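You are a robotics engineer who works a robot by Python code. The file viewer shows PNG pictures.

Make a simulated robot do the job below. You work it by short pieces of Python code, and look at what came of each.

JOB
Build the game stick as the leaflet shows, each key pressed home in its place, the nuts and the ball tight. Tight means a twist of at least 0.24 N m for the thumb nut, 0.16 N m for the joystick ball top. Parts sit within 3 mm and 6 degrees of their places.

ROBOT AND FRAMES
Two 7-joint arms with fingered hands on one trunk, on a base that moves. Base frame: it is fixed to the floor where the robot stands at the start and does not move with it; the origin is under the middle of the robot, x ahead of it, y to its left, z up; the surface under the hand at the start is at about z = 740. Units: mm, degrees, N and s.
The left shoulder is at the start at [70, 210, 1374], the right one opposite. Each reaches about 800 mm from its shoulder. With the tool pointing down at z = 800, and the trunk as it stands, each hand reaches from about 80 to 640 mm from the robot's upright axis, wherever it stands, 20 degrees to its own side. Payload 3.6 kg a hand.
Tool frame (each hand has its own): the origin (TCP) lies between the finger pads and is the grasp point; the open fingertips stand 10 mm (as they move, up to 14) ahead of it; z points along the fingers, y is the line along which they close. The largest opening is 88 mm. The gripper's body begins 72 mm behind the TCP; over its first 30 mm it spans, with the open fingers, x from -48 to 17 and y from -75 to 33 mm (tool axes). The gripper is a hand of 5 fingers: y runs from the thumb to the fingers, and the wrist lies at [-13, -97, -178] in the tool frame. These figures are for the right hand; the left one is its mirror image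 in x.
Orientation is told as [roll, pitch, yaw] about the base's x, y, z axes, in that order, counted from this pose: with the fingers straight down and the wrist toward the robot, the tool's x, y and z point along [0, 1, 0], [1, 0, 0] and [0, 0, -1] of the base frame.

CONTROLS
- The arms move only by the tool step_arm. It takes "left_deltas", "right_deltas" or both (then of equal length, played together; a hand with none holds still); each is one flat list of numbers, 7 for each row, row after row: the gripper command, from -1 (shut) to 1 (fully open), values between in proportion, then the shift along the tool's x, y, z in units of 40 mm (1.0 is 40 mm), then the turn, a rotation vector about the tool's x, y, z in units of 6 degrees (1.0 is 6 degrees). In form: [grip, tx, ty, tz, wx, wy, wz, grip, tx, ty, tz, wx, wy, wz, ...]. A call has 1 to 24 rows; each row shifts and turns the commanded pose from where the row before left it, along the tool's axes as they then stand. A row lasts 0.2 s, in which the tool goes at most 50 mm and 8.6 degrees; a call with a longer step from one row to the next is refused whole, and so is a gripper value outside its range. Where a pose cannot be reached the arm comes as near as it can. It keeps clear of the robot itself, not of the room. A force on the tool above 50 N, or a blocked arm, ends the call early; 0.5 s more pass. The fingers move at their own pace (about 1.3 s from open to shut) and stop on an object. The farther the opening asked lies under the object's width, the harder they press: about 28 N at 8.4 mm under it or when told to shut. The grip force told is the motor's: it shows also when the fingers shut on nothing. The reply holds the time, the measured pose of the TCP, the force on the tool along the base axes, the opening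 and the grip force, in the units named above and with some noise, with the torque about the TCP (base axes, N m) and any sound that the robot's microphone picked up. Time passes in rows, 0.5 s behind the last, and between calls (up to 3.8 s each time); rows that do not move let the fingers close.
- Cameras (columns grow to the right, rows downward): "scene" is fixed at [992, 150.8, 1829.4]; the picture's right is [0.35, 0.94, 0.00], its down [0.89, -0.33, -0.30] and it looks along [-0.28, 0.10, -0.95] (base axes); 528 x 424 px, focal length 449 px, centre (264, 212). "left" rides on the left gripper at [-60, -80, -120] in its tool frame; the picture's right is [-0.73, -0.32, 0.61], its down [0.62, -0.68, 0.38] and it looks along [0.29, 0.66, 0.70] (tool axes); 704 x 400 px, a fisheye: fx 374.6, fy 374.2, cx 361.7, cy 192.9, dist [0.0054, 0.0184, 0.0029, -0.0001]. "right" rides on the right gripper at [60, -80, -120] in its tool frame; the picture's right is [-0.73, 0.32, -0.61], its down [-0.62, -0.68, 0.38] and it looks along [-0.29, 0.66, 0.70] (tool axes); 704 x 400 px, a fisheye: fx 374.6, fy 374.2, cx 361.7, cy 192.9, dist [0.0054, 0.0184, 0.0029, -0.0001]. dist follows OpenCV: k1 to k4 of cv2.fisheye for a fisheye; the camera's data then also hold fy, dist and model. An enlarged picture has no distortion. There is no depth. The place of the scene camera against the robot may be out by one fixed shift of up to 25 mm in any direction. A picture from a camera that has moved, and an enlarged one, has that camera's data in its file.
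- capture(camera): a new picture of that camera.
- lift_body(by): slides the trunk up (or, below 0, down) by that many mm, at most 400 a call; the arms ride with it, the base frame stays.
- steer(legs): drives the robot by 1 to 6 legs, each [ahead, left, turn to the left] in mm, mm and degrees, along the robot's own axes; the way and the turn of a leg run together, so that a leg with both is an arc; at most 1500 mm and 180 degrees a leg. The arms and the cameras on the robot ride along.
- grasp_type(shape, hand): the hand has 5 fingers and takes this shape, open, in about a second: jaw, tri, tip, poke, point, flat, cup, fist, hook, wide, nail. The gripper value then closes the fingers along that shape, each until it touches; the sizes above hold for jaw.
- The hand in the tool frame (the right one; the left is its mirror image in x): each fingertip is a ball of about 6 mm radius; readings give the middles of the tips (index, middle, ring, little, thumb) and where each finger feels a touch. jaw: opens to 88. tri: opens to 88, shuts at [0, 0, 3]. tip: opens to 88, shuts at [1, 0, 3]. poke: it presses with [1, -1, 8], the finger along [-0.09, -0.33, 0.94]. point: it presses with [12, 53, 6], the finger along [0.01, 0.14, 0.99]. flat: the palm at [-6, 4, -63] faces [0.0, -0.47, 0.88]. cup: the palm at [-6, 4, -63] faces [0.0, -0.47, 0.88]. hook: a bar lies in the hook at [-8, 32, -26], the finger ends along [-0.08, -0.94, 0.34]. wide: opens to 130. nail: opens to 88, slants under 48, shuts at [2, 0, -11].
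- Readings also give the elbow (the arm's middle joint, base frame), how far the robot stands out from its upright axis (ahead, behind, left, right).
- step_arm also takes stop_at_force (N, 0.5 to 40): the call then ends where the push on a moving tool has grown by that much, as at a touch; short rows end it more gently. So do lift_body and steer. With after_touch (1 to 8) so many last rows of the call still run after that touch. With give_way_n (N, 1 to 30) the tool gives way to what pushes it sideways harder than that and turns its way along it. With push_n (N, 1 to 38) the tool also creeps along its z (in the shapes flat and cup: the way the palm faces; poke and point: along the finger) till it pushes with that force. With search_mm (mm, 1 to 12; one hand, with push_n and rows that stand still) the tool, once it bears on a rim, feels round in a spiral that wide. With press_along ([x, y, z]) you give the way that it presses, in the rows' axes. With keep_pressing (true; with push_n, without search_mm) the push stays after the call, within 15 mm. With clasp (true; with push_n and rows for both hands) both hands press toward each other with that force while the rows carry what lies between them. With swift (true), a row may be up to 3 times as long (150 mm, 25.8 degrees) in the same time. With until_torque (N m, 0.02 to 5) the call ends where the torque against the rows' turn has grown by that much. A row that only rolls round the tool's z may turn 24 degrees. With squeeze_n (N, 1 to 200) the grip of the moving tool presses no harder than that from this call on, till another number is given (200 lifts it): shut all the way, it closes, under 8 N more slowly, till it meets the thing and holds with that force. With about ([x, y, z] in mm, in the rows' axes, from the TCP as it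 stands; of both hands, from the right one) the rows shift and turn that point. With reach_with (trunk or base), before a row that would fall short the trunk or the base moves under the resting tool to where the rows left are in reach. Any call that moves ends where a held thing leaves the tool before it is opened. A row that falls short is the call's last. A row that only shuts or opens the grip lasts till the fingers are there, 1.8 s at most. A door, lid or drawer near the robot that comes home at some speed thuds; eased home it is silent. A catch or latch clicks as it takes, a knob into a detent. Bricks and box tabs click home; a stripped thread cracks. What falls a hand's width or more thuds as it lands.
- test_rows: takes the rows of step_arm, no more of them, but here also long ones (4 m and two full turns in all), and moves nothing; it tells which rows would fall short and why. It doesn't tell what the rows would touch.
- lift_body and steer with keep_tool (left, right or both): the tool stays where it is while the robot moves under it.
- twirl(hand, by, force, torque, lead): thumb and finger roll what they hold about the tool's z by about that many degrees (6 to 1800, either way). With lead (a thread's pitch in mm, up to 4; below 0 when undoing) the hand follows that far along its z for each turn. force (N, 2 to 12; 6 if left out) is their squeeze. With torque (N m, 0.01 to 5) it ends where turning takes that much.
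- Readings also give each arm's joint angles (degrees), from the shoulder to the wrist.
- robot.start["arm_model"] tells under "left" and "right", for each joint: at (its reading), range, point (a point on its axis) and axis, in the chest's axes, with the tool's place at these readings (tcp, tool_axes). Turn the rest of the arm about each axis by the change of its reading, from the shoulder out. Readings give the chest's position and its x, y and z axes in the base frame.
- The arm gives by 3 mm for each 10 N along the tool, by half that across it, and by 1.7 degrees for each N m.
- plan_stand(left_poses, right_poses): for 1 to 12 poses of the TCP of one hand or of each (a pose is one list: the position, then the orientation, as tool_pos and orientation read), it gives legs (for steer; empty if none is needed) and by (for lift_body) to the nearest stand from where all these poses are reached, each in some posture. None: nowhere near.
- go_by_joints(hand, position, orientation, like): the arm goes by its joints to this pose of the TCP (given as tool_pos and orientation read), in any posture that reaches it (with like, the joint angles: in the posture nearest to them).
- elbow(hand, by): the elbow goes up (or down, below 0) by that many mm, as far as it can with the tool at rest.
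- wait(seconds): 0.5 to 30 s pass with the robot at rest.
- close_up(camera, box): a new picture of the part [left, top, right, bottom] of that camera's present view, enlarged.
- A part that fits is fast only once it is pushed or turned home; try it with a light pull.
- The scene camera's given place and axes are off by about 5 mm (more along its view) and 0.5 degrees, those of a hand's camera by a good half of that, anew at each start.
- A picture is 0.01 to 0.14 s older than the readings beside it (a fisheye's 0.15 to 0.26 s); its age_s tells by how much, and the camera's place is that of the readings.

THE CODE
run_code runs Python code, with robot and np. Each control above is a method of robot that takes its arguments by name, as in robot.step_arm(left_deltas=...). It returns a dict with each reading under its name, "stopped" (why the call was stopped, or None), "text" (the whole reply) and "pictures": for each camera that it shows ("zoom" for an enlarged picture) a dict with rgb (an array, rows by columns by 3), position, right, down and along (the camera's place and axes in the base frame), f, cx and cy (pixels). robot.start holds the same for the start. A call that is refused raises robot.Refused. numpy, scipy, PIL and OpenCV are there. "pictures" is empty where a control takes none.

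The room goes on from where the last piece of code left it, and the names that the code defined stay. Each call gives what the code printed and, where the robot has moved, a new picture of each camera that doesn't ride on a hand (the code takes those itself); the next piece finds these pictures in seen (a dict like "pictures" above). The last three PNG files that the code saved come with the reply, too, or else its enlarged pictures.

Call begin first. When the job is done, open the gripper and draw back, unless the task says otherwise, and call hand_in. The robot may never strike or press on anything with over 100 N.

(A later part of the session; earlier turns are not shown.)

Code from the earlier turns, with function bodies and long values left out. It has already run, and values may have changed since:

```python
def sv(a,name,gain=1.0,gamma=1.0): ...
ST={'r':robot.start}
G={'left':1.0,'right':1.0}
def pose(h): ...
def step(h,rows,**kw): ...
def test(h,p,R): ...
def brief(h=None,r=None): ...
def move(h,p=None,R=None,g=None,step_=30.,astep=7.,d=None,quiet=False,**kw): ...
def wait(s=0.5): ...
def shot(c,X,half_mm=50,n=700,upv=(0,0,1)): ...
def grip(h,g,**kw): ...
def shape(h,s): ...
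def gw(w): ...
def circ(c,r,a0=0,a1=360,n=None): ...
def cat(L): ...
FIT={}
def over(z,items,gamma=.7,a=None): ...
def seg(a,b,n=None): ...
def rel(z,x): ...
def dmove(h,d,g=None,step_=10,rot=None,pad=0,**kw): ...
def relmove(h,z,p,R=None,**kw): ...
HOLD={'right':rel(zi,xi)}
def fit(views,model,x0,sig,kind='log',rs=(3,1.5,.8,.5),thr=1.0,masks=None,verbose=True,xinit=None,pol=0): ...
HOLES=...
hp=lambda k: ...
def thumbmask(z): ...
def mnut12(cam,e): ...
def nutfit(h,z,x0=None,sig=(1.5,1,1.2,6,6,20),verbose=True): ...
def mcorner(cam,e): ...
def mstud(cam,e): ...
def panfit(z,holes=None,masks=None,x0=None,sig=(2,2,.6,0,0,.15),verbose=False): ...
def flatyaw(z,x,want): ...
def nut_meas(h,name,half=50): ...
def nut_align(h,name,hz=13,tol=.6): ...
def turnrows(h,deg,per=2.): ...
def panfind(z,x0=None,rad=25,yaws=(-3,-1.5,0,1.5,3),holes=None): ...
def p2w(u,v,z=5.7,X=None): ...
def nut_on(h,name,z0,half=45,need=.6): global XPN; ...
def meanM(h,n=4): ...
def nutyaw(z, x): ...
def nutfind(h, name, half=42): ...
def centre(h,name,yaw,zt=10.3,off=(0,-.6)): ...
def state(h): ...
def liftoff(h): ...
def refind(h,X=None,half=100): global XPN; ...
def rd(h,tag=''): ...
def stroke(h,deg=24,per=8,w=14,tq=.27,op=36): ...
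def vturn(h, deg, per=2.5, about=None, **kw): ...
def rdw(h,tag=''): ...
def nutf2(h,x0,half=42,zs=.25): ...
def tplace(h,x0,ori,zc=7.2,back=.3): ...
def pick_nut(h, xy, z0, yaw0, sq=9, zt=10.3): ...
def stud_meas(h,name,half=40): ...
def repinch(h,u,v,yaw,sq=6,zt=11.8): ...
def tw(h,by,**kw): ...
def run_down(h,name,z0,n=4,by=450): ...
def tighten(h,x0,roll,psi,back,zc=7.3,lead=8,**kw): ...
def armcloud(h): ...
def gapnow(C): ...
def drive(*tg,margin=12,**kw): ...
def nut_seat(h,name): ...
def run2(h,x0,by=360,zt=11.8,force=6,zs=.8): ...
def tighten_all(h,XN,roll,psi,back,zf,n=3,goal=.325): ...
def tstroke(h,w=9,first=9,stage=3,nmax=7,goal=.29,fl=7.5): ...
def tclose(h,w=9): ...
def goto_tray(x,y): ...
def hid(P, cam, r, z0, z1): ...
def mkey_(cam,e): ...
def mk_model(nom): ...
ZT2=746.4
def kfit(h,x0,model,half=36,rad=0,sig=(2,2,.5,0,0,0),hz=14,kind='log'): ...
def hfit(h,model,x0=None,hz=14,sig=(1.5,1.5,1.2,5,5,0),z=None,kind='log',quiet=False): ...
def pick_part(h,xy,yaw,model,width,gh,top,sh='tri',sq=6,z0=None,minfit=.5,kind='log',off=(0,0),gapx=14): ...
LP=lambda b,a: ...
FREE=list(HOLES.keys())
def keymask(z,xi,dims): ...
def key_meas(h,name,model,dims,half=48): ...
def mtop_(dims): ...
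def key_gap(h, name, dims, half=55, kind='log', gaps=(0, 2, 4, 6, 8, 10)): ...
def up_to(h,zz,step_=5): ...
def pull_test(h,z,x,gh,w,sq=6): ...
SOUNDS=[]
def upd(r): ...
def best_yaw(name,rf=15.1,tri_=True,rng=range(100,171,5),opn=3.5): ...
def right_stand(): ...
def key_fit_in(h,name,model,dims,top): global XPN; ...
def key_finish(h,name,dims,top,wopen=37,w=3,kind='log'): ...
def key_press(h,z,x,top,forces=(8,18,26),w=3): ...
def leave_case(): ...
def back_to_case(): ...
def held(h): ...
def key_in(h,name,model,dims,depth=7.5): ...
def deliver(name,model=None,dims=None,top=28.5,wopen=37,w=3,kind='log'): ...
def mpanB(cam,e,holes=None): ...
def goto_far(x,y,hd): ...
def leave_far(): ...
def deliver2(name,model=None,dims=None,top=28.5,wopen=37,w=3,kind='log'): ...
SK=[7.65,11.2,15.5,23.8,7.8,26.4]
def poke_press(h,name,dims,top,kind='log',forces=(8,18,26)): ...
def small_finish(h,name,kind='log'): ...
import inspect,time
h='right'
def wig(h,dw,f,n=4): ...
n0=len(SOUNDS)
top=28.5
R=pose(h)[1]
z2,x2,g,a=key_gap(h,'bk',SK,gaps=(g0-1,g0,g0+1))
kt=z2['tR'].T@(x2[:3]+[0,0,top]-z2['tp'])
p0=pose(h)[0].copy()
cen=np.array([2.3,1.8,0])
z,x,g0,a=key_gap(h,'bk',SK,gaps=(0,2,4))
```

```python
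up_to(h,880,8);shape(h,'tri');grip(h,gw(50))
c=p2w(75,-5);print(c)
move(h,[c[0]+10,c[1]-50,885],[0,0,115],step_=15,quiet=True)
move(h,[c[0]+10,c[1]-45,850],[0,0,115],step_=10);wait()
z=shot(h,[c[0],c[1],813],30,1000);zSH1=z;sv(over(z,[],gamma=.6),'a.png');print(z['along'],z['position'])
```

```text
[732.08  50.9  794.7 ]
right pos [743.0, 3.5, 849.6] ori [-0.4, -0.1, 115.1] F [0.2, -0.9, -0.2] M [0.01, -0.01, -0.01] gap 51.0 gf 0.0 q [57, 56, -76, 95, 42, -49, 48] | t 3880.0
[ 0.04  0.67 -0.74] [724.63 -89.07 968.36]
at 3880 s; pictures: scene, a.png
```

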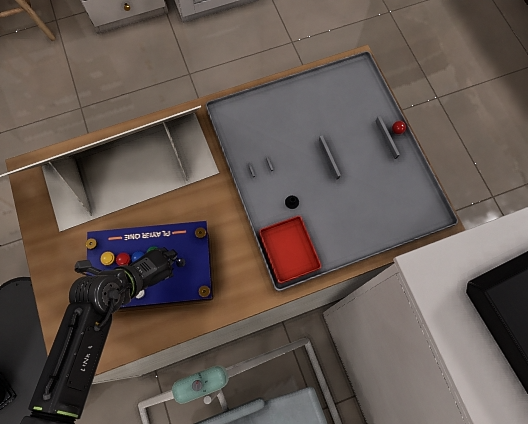

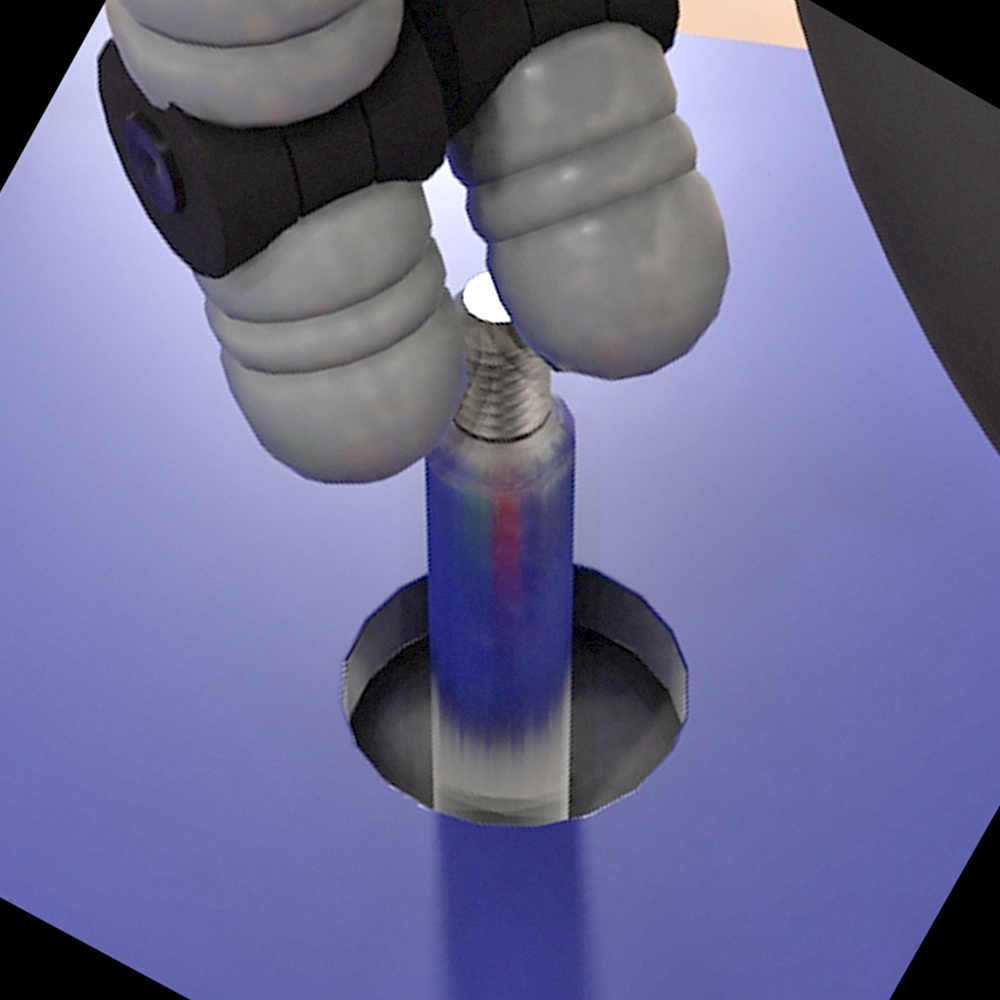

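```python
move(h,[c[0]+25,c[1]-40,870],[0,0,135],step_=10,quiet=True);wait()
zSH1=shot(h,[c[0],c[1],813],30,800)
move(h,[c[0]+10,c[1]-30,875],[0,0,90],step_=10,quiet=True);wait()
zSH2=shot(h,[c[0],c[1],813],30,800)
sv(np.hstack([over(zSH1,[],gamma=.6),over(zSH2,[],gamma=.6)]),'a.png');print(zSH1['along'],zSH2['along'])
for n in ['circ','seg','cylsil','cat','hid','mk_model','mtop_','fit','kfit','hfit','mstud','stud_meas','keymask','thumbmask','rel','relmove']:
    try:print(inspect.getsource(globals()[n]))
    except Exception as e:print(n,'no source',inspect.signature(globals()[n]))
```

```text
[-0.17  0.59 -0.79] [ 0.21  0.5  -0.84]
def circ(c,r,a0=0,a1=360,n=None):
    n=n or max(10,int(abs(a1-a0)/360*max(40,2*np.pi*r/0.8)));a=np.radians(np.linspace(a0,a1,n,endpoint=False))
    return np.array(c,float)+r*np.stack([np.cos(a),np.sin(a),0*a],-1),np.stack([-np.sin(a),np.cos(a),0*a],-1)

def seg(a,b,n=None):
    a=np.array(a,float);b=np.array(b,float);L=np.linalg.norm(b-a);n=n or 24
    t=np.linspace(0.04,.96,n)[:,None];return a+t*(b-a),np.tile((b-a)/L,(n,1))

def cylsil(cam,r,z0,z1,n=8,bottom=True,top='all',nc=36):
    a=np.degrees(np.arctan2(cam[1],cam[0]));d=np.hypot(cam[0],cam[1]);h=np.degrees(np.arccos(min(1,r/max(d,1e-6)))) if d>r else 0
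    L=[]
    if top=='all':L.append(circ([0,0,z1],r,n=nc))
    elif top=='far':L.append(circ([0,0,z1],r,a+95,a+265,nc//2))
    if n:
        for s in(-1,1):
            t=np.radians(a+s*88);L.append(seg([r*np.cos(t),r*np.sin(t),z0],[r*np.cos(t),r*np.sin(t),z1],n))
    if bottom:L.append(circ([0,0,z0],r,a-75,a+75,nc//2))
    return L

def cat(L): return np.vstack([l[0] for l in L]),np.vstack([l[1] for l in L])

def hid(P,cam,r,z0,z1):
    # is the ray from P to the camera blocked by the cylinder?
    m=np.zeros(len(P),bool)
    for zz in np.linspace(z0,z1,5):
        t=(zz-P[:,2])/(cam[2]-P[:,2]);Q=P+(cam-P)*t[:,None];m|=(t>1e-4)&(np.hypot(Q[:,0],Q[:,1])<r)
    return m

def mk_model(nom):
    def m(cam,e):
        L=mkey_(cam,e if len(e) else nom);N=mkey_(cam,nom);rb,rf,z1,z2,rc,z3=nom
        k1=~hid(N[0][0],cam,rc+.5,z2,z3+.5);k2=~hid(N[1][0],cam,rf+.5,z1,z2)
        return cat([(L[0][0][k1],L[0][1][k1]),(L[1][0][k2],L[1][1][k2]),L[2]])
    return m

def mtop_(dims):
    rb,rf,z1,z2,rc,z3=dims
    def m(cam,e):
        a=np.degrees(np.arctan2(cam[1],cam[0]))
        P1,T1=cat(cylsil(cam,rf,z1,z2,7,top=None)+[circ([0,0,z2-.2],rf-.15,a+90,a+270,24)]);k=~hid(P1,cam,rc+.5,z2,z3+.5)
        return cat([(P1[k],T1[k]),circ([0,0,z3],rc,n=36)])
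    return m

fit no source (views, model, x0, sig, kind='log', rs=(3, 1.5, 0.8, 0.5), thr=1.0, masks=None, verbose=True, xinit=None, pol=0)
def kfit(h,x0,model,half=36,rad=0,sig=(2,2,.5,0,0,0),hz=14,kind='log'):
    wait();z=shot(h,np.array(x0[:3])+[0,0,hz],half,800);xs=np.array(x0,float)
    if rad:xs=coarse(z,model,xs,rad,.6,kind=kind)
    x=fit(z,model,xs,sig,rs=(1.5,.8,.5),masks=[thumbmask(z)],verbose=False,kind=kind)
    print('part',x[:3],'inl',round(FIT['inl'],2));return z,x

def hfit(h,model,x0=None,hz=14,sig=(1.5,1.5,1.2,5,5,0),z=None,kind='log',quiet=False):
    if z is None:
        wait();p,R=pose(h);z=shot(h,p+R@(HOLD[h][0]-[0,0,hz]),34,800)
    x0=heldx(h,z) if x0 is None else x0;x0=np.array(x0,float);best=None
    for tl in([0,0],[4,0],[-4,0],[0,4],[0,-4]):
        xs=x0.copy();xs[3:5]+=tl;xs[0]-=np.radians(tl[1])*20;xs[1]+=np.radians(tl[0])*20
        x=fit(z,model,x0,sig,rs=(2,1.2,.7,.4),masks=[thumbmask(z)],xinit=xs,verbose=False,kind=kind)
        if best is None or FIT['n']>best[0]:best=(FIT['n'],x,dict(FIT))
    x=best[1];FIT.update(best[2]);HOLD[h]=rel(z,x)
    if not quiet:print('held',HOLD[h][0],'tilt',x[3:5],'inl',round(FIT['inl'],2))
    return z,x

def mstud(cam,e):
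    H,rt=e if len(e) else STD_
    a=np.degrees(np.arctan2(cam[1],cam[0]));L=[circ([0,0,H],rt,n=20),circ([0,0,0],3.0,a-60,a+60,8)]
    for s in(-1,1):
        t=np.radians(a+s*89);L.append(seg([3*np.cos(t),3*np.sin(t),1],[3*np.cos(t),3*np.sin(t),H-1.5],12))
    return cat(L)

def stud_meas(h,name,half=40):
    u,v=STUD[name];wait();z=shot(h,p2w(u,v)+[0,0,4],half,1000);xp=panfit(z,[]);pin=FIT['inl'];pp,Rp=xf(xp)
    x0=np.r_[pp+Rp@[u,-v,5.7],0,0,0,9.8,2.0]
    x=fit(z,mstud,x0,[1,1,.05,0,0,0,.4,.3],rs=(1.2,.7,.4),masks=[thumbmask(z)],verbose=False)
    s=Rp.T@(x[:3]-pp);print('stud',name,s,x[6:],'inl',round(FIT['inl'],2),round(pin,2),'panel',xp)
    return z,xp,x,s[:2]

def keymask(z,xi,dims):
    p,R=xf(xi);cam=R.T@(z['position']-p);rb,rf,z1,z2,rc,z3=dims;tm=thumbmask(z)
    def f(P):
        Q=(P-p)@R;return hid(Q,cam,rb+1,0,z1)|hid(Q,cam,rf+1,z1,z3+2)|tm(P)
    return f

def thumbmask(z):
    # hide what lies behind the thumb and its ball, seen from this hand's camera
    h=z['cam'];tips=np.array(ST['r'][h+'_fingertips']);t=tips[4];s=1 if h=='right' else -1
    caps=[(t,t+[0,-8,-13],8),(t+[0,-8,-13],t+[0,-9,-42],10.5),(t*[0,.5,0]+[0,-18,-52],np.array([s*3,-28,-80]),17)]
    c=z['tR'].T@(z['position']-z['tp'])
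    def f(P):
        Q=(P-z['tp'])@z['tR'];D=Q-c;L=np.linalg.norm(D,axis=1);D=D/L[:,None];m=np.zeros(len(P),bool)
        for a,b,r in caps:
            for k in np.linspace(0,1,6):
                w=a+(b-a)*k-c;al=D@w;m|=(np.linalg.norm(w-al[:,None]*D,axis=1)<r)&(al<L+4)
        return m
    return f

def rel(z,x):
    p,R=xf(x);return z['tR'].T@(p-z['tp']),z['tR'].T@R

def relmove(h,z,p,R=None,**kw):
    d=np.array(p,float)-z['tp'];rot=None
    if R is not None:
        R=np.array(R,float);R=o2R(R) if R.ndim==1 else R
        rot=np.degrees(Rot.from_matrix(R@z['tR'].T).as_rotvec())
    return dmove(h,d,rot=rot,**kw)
at 3885 s; pictures: scene, a.png
```

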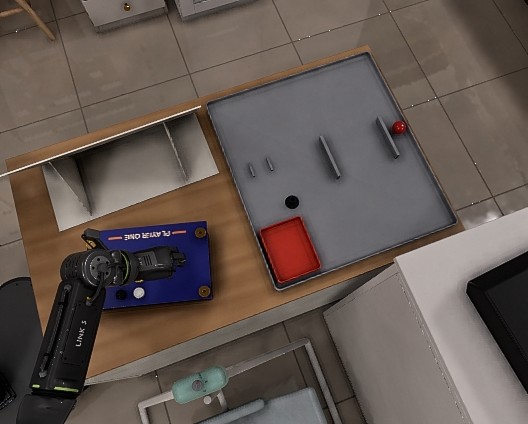

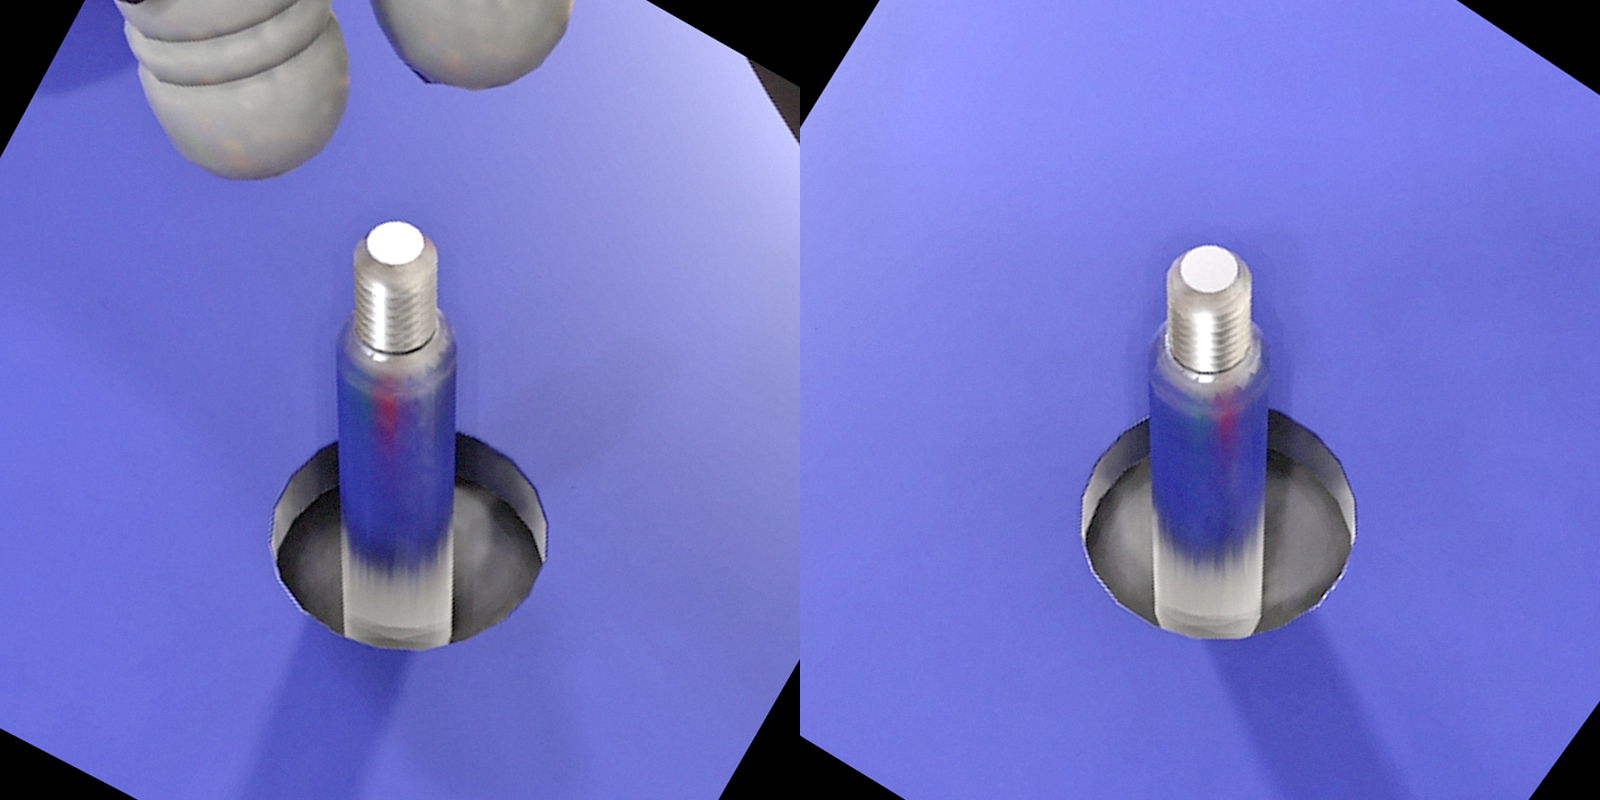

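```python
def mshaft_(cam,e,hole=True,low=True):
    H,Hs,ox,oy=e
    a=np.degrees(np.arctan2(cam[1],cam[0]));L=[circ([0,0,H],2.0,n=24),circ([0,0,Hs],2.95,a-60,a+60,10)]
    for s in(-1,1):
        t=np.radians(a+s*89);u=np.array([np.cos(t),np.sin(t),0])
        L.append(seg(u*2.95+[0,0,Hs+.5],u*2.95+[0,0,H-1.5],12))
        if low:L.append(seg(u*4.45+[0,0,-3],u*4.45+[0,0,Hs-2],20))
    if hole:L.append(circ([ox,oy,0],10.75,a-140,a+140,50))
    return cat(L)
res=[]
x=fit([zSH1,zSH2],mshaft_,np.r_[731.5,50.9,795,0,0,0,35,26,0.8,0],[2,2,2,0,0,0,2,2,1,1],rs=(2,1.2,.7,.4),verbose=False);print(x,FIT['inl'])
ims=[]
for zz in(zSH1,zSH2):
    xx=fit(zz,mshaft_,x,[2,2,.3,0,0,0,1,1,1,.3],rs=(1.2,.7,.4),verbose=False);print(xx,FIT['inl']);ims.append(over(zz,[(mshaft_,xx)],gamma=.6))
sv(np.hstack(ims),'a.png')
```

```text
[732.15  49.53 797.63   0.     0.     0.    34.67  25.88   0.96   0.16] 0.8547297297297297
[732.12  49.67 797.65   0.     0.     0.    34.65  26.23   1.     0.11] 0.9797297297297297
[732.    49.15 797.65   0.     0.     0.    34.77  26.27   0.92   0.07] 0.9594594594594594
at 3885 s; pictures: a.png
```

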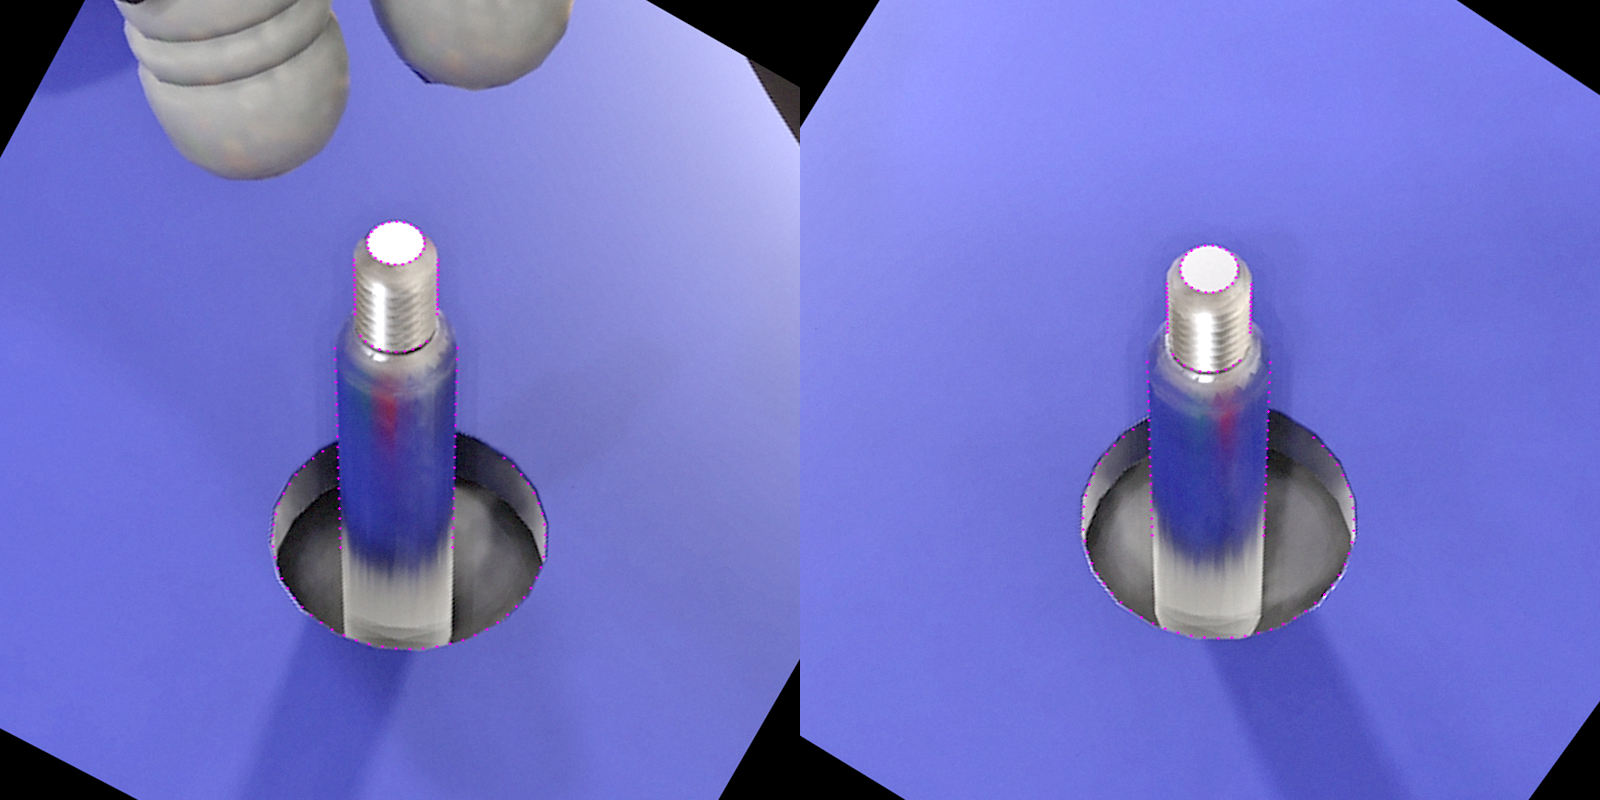

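```python
SH=[34.7,26.2,.96,.1];XSH=np.r_[732.1,50.7,795.9,0,0,0]
leave_case();goto_tray(-110,740);drive((10,740,18))
move(h,[540,400,880],[0,0,-10],step_=20);print(gapnow(armcloud(h)),ST['r']['right_elbow'] if 'right_elbow' in ST['r'] else '')
```

```text
base [-111.   738.4    0.3] t 3909.7
base [ 11.  763.4  17.9] t 3911.8
right pos [539.5, 397.4, 879.5] ori [0.2, -0.1, -9.8] F [0.5, 0.6, -0.5] M [0.0, 0.0, 0.01] gap 51.0 gf 0.1 q [45, 100, -78, 114, 38, -37, 76] | t 3915.8
151.88145565567837 [225.2, 282.8, 1219.2]
at 3916 s; pictures: scene
```

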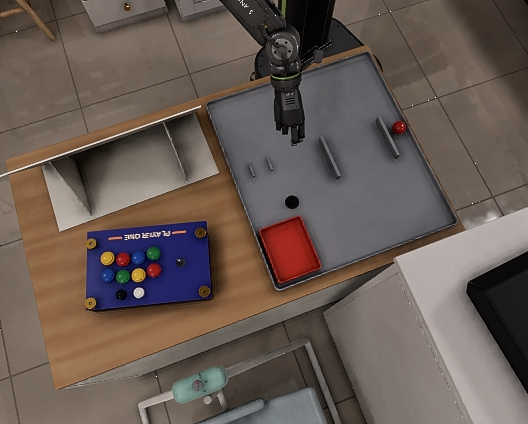

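```python
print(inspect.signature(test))
for yw in(-30,-15,0):
    print(yw,test(h,[669,353,760],[0,0,yw]))
move(h,[640,365,850],[0,0,-30],step_=15);wait()
zD1=shot(h,[669,353,ZT2+8],30,800)
move(h,[650,365,830],[0,0,15],step_=10);wait()
zD2=shot(h,[669,353,ZT2+8],30,800)
sv(np.hstack([over(zD1,[],gamma=.5),over(zD2,[],gamma=.5)]),'a.png');print(zD1['along'],zD2['along'])
```

```text
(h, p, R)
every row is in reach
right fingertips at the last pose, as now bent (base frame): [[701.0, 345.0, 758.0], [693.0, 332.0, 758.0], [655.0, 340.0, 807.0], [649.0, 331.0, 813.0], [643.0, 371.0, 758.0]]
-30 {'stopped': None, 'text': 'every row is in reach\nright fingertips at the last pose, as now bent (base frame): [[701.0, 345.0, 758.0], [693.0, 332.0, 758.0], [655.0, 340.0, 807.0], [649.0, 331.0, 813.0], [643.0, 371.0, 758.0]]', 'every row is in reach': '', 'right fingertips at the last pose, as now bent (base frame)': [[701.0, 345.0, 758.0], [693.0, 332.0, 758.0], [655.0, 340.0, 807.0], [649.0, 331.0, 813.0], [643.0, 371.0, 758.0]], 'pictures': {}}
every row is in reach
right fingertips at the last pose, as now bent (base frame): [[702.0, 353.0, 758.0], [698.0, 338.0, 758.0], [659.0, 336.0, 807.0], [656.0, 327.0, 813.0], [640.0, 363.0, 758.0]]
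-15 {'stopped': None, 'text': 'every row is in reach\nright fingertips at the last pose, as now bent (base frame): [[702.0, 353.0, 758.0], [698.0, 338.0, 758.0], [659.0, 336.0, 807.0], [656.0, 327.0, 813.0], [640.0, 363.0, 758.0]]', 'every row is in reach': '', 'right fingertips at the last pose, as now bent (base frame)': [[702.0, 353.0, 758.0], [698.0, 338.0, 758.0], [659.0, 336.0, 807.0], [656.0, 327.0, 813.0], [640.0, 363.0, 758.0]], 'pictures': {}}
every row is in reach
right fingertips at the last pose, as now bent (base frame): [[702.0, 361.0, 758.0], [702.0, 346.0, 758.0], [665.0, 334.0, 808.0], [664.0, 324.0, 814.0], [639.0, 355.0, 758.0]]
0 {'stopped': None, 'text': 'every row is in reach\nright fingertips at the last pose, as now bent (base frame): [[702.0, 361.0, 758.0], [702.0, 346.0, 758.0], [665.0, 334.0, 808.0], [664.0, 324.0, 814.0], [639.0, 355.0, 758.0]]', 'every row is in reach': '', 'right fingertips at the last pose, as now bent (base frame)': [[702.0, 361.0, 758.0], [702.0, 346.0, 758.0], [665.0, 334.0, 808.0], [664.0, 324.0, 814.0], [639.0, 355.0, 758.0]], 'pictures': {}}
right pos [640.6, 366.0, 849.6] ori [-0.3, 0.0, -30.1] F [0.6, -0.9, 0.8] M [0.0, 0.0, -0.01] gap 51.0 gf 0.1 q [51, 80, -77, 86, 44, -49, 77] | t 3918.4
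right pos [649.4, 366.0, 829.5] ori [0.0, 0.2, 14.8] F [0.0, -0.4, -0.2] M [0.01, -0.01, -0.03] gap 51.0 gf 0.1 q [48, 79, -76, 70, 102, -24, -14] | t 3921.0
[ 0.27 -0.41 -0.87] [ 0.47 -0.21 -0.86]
at 3921 s; pictures: scene, a.png
```

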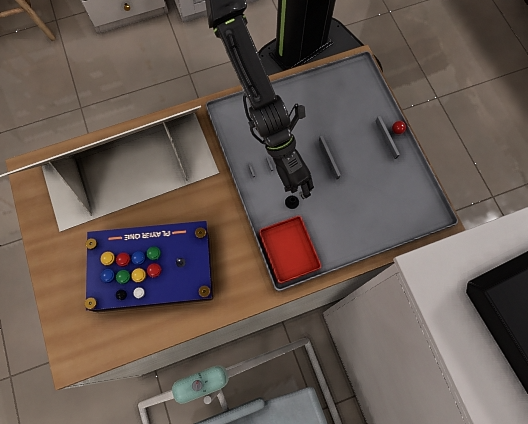

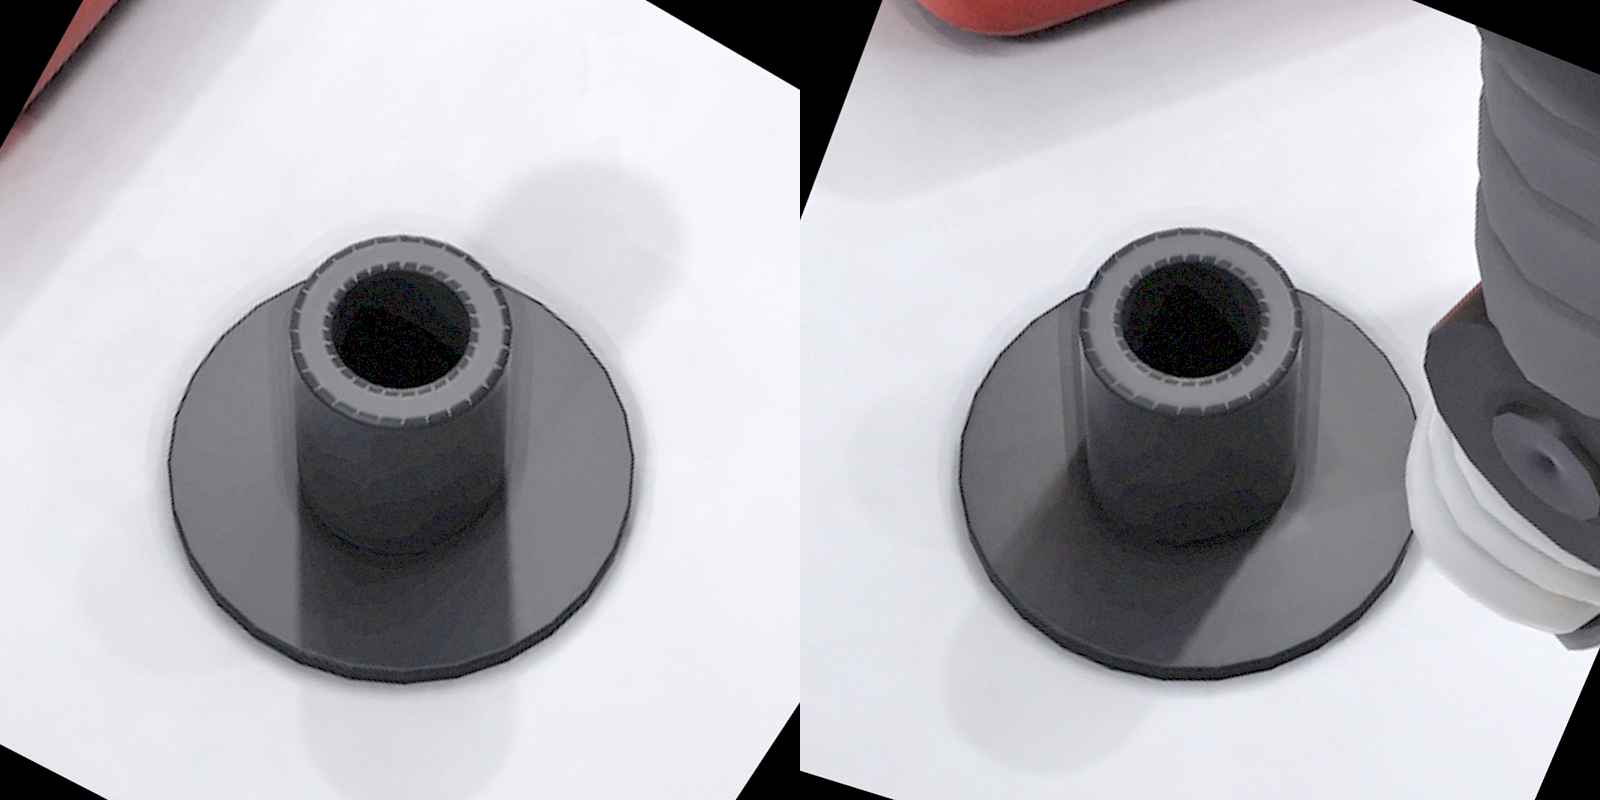

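```python
DC=[17.8,2,7.9,22,5.1]
def mdc(cam,e):
    rf,tf,rt,H,ri=e if len(e) else DC
    a=np.degrees(np.arctan2(cam[1],cam[0]))
    P1,T1=cat([circ([0,0,0],rf,a-80,a+80,36),circ([0,0,tf],rf,a+95,a+265,40)]);k=~hid(P1,cam,DC[2]+.7,DC[1]+.1,DC[3]+.5)
    return cat([(P1[k],T1[k]),circ([0,0,H],rt-.45,n=36),circ([0,0,H-.3],ri,n=28)])
ims=[]
for zz in(zD1,zD2):
    xx=fit(zz,mdc,np.r_[669,353,ZT2,0,0,0,DC],[2,2,.05,0,0,0,1,.3,.5,2,.5],rs=(2,1.2,.7,.4),verbose=False,masks=[thumbmask(zz)] if zz is zD2 else None);print(xx,FIT['inl']);ims.append(over(zz,[(mdc,xx)],gamma=.5))
sv(np.hstack(ims),'a.png')
```

```text
[667.98 354.52 746.4    0.     0.     0.    17.75   1.96   7.1   24.71   6.05] 0.72
[667.76 354.24 746.4    0.     0.     0.    17.78   1.95   7.07  24.58   6.02] 0.717948717948718
at 3921 s; pictures: a.png
```

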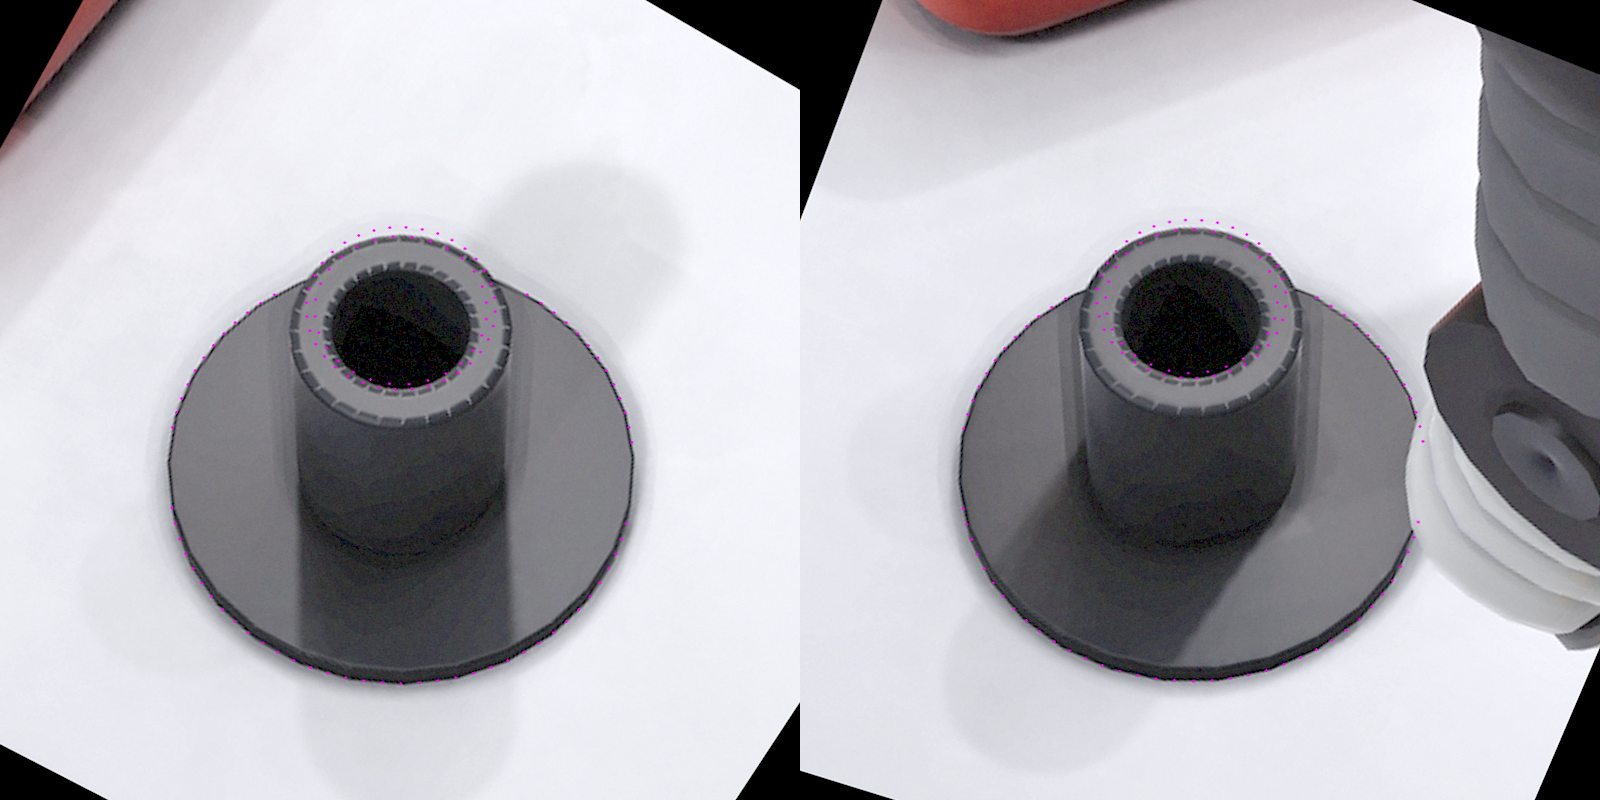

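```python
DC=[17.8,2,7.8,22,4.9];ims=[]
for zz,p in((zD1,[667.98,354.52]),(zD2,[667.76,354.24])):
    xx=fit(zz,mdc,np.r_[p,ZT2,0,0,0,DC],[.5,.5,.05,0,0,0,.3,.2,.2,1,.2],rs=(.7,.4),verbose=False,masks=[thumbmask(zz)] if zz is zD2 else None);print(xx,FIT['inl']);ims.append(over(zz,[(mdc,xx)],gamma=.5))
sv(np.hstack(ims),'a.png')
```

```text
[667.95 354.54 746.4    0.     0.     0.    17.75   1.99   7.87  22.12   4.91] 0.9448818897637795
[667.75 354.28 746.4    0.     0.     0.    17.77   1.99   7.9   22.22   4.93] 0.9576271186440678
at 3921 s; pictures: a.png
```

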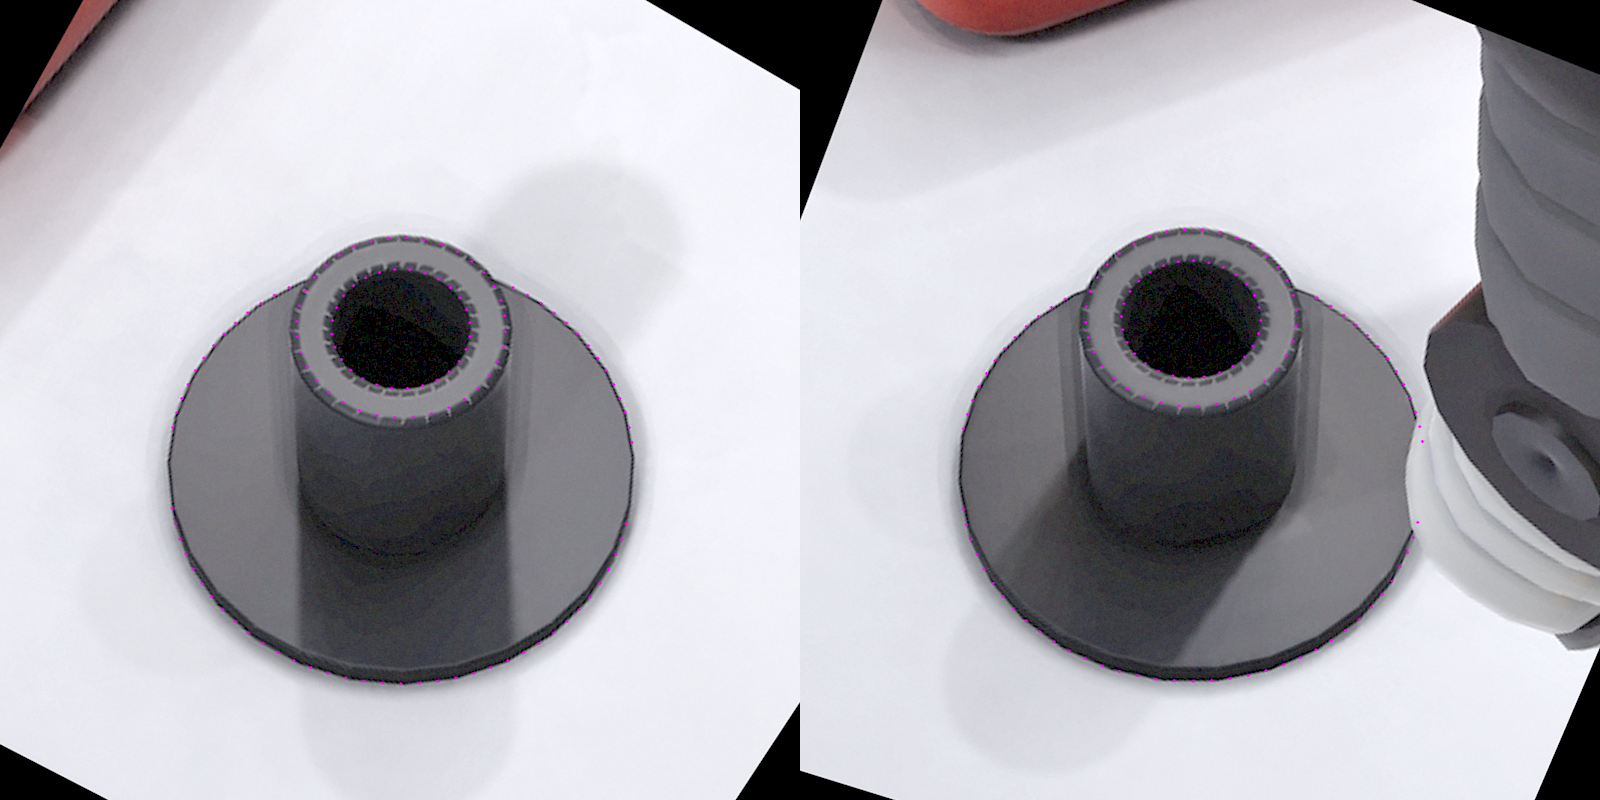

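```python
DC=[17.77,2,7.9,22.1,4.92]
move(h,[660,358,835],[0,0,-25],step_=10,quiet=True)
a=pick_part(h,(668,354.4),-25,mdc,15.8,14,22.1,sq=4,gapx=16)
dmove(h,[0,0,-34],step_=6,stop_at_force=2)
sv(a,'a.png');print(HOLD[h]);brief(h)
```

```text
part [668.41 354.74 746.58] inl 0.94
part [668.27 354.26 746.61] inl 0.84
part [667.8  354.35 746.35] inl 0.85
part [668.31 354.53 746.37] inl 0.78
 d [ 1.01 -1.21 -1.33]
part [666.63 354.65 746.28] inl 0.79
 d [0.03 0.36 0.34]
shut p [667.0, 353.4, 762.8] o [-0.2, 0.1, -24.8] F [-0.   0.2 -0.1] M [0.01, 0.04, -0.02] gap 10.1 3.0 [[6.8, 10.1, 3.1], [0.2, -11.1, 1.8]] [[5.1, 7.0, 2.8], [-5.8, 7.4, 2.6], [-1.2, -7.3, 2.7]]  
up p [668.3, 352.5, 804.5] o [-0.2, 0.1, -24.8] F [ 1.7 -0.4  0.1] M [0.0, 0.0, 0.01] gap 11.4 2.7 [[7.2, 10.3, 3.3], [-0.2, -12.0, 2.4]] [[4.8, 6.1, 2.2], [-5.8, 7.0, 3.1], [-0.6, -6.7, 1.9]]  
held [ 0.13  0.05 16.34] tilt [2.06 0.69] inl 0.82
(array([ 0.13,  0.05, 16.34]), array([[ 0.42,  0.91, -0.03],
       [ 0.91, -0.42,  0.02],
       [ 0.01, -0.04, -1.  ]]))
right pos [669.9, 353.8, 768.5] ori [-0.2, 0.1, -24.8] F [0.5, 0.1, -0.3] M [0.03, -0.04, 0.0] gap 11.4 gf 3.2 q [49, 68, -82, 63, 47, -32, 69] | t 3940.3
at 3940 s; pictures: scene, a.png
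```

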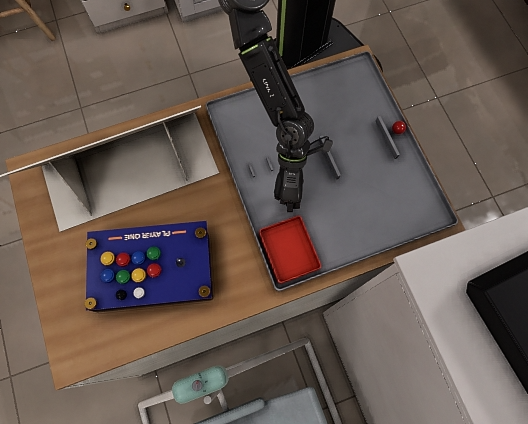

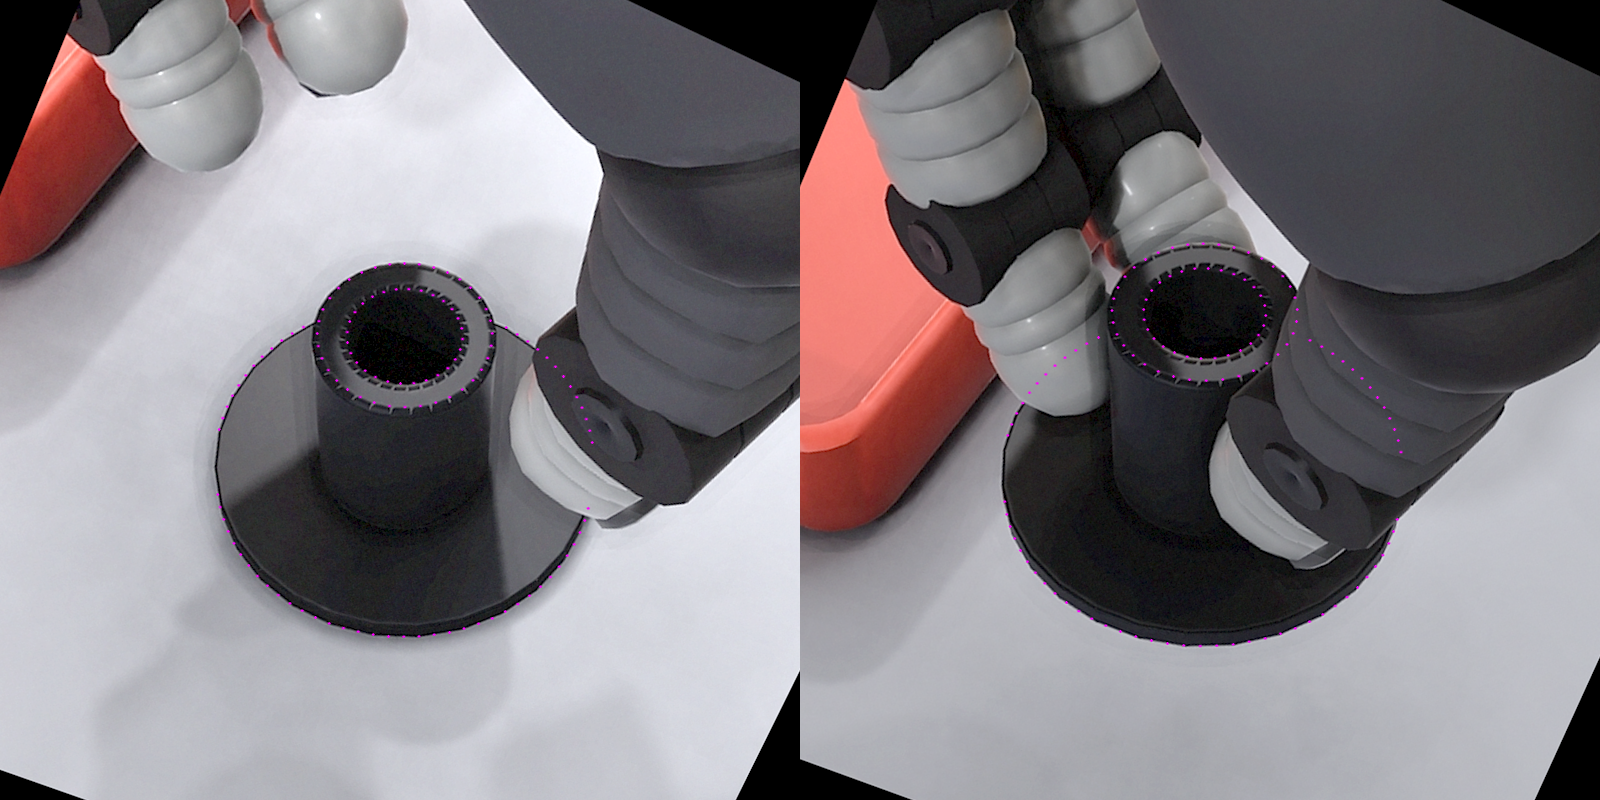

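```python
grip(h,gw(4),squeeze_n=5);rdw(h,'hold')
for i in range(3):
    robot_r=wait(8);rdw(h,'t');z,x=hfit(h,mdc,hz=11)
sv(over(z,[(mdc,x)],gamma=.6),'a.png')
```

```text
hold p [670.0, 353.8, 768.4] o [-0.2, 0.1, -24.8] F [-0.2  0.6 -0.1] M [-0.03, -0.06, 0.0] gap 8.9 3.0 [[7.4, 10.6, 3.9], [0.0, -11.9, 2.5]] [[5.3, 6.5, 2.7], [-6.5, 7.2, 2.8], [0.2, -7.3, 3.1]]  
t p [670.0, 353.8, 768.5] o [-0.2, 0.1, -24.8] F [-0.  0.  0.] M [-0.01, 0.05, 0.04] gap 8.0 3.4 [[7.0, 10.4, 4.0], [0.0, -12.1, 3.4]] [[4.6, 6.1, 2.8], [-5.6, 7.2, 3.0], [-2.1, -7.3, 2.8]]  
held [-0.43  0.   16.7 ] tilt [ 0.64 -0.43] inl 0.78
t p [670.0, 353.8, 768.4] o [-0.2, 0.1, -24.8] F [ 0.   0.  -0.1] M [-0.01, -0.02, 0.01] gap 8.2 3.3 [[8.0, 9.9, 2.9], [-0.5, -10.9, 2.8]] [[5.7, 5.8, 3.2], [-6.6, 8.5, 3.8], [-2.2, -5.2, 2.5]]  
held [ 0.51  0.12 16.63] tilt [ 4.   -0.14] inl 0.8
t p [670.0, 353.8, 768.4] o [-0.2, 0.1, -24.8] F [-0.   0.  -0.2] M [-0.02, 0.0, 0.0] gap 10.5 4.1 [[7.1, 10.3, 3.0], [0.1, -11.0, 2.2]] [[4.9, 6.4, 3.0], [-5.5, 7.5, 3.1], [-1.4, -7.0, 1.5]]  
held [-0.66  0.16 16.57] tilt [1.06 1.  ] inl 0.84
at 3966 s; pictures: scene, a.png
```

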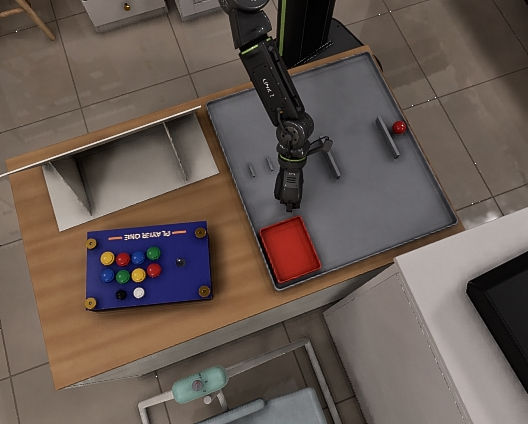

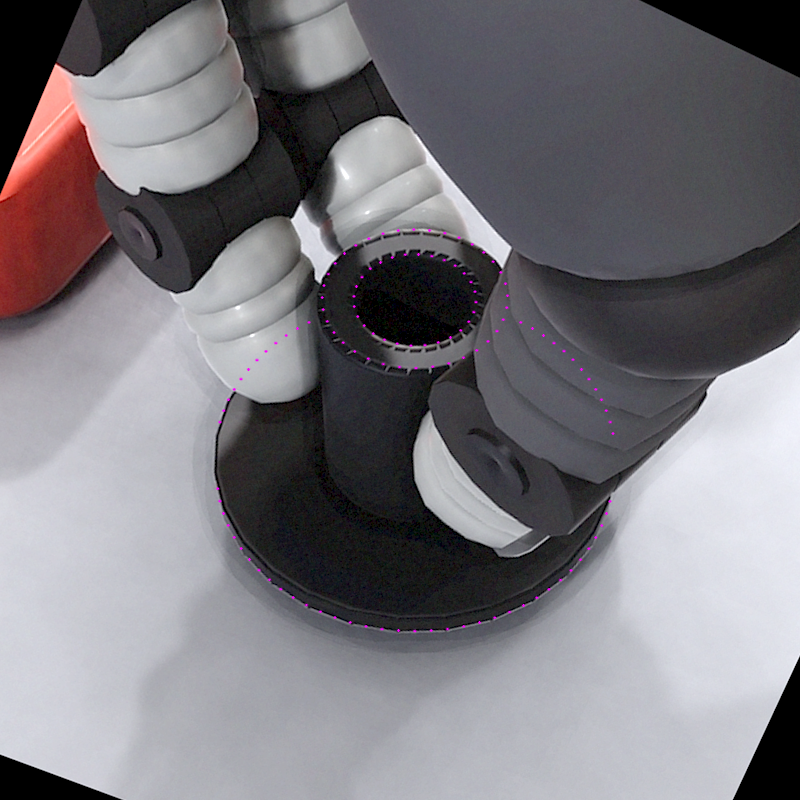

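```python
dmove(h,[0,0,-5.5],step_=1.5,stop_at_force=1.5);rdw(h,'down')
grip(h,gw(22));rdw(h,'open')
x=np.r_[pose(h)[0][:2],ZT2,0,0,0]
for it in range(3):
    x[2]=ZT2;z,x=kfit(h,x,mdc,hz=11,rad=3,sig=(2,2,.3,0,0,0));d=x[:3]+[0,0,16.3]-z['tp'];print(' d',d)
    if np.hypot(*d[:2])<1.0 and abs(d[2])<1.1:break
    dmove(h,d*.9,step_=3,stop_at_force=2,pad=1)
HOLD[h]=rel(z,x)
grip(h,-1,squeeze_n=5);rdw(h,'shut');dmove(h,[0,0,8],step_=2);dmove(h,[0,0,32],step_=10);grip(h,gw(3),squeeze_n=5);rdw(h,'up')
z,x=hfit(h,mdc,hz=11);sv(over(z,[(mdc,x)],gamma=.6),'a.png')
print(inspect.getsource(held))
```

```text
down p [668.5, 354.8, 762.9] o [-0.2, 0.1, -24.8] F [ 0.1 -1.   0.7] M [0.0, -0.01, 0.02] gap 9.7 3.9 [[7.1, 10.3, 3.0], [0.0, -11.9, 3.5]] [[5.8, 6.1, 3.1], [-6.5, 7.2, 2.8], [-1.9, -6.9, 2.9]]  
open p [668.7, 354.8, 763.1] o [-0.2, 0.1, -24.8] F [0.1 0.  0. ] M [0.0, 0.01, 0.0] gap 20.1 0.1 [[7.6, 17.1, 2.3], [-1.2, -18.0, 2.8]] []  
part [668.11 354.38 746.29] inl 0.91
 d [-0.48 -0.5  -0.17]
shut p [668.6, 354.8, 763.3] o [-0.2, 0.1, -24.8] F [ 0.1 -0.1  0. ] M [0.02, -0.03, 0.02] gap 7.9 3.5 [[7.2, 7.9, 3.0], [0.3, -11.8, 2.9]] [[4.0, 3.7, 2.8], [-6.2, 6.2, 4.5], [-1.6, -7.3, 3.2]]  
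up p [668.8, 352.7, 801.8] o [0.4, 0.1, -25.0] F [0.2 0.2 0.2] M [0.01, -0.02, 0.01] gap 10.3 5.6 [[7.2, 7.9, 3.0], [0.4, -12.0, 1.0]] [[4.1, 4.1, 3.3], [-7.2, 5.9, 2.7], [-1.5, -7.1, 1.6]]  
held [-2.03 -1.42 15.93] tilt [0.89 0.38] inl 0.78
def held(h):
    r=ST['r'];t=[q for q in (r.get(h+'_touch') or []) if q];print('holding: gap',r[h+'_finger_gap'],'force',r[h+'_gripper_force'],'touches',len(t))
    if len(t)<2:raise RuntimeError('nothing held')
at 3975 s; pictures: scene, a.png
```

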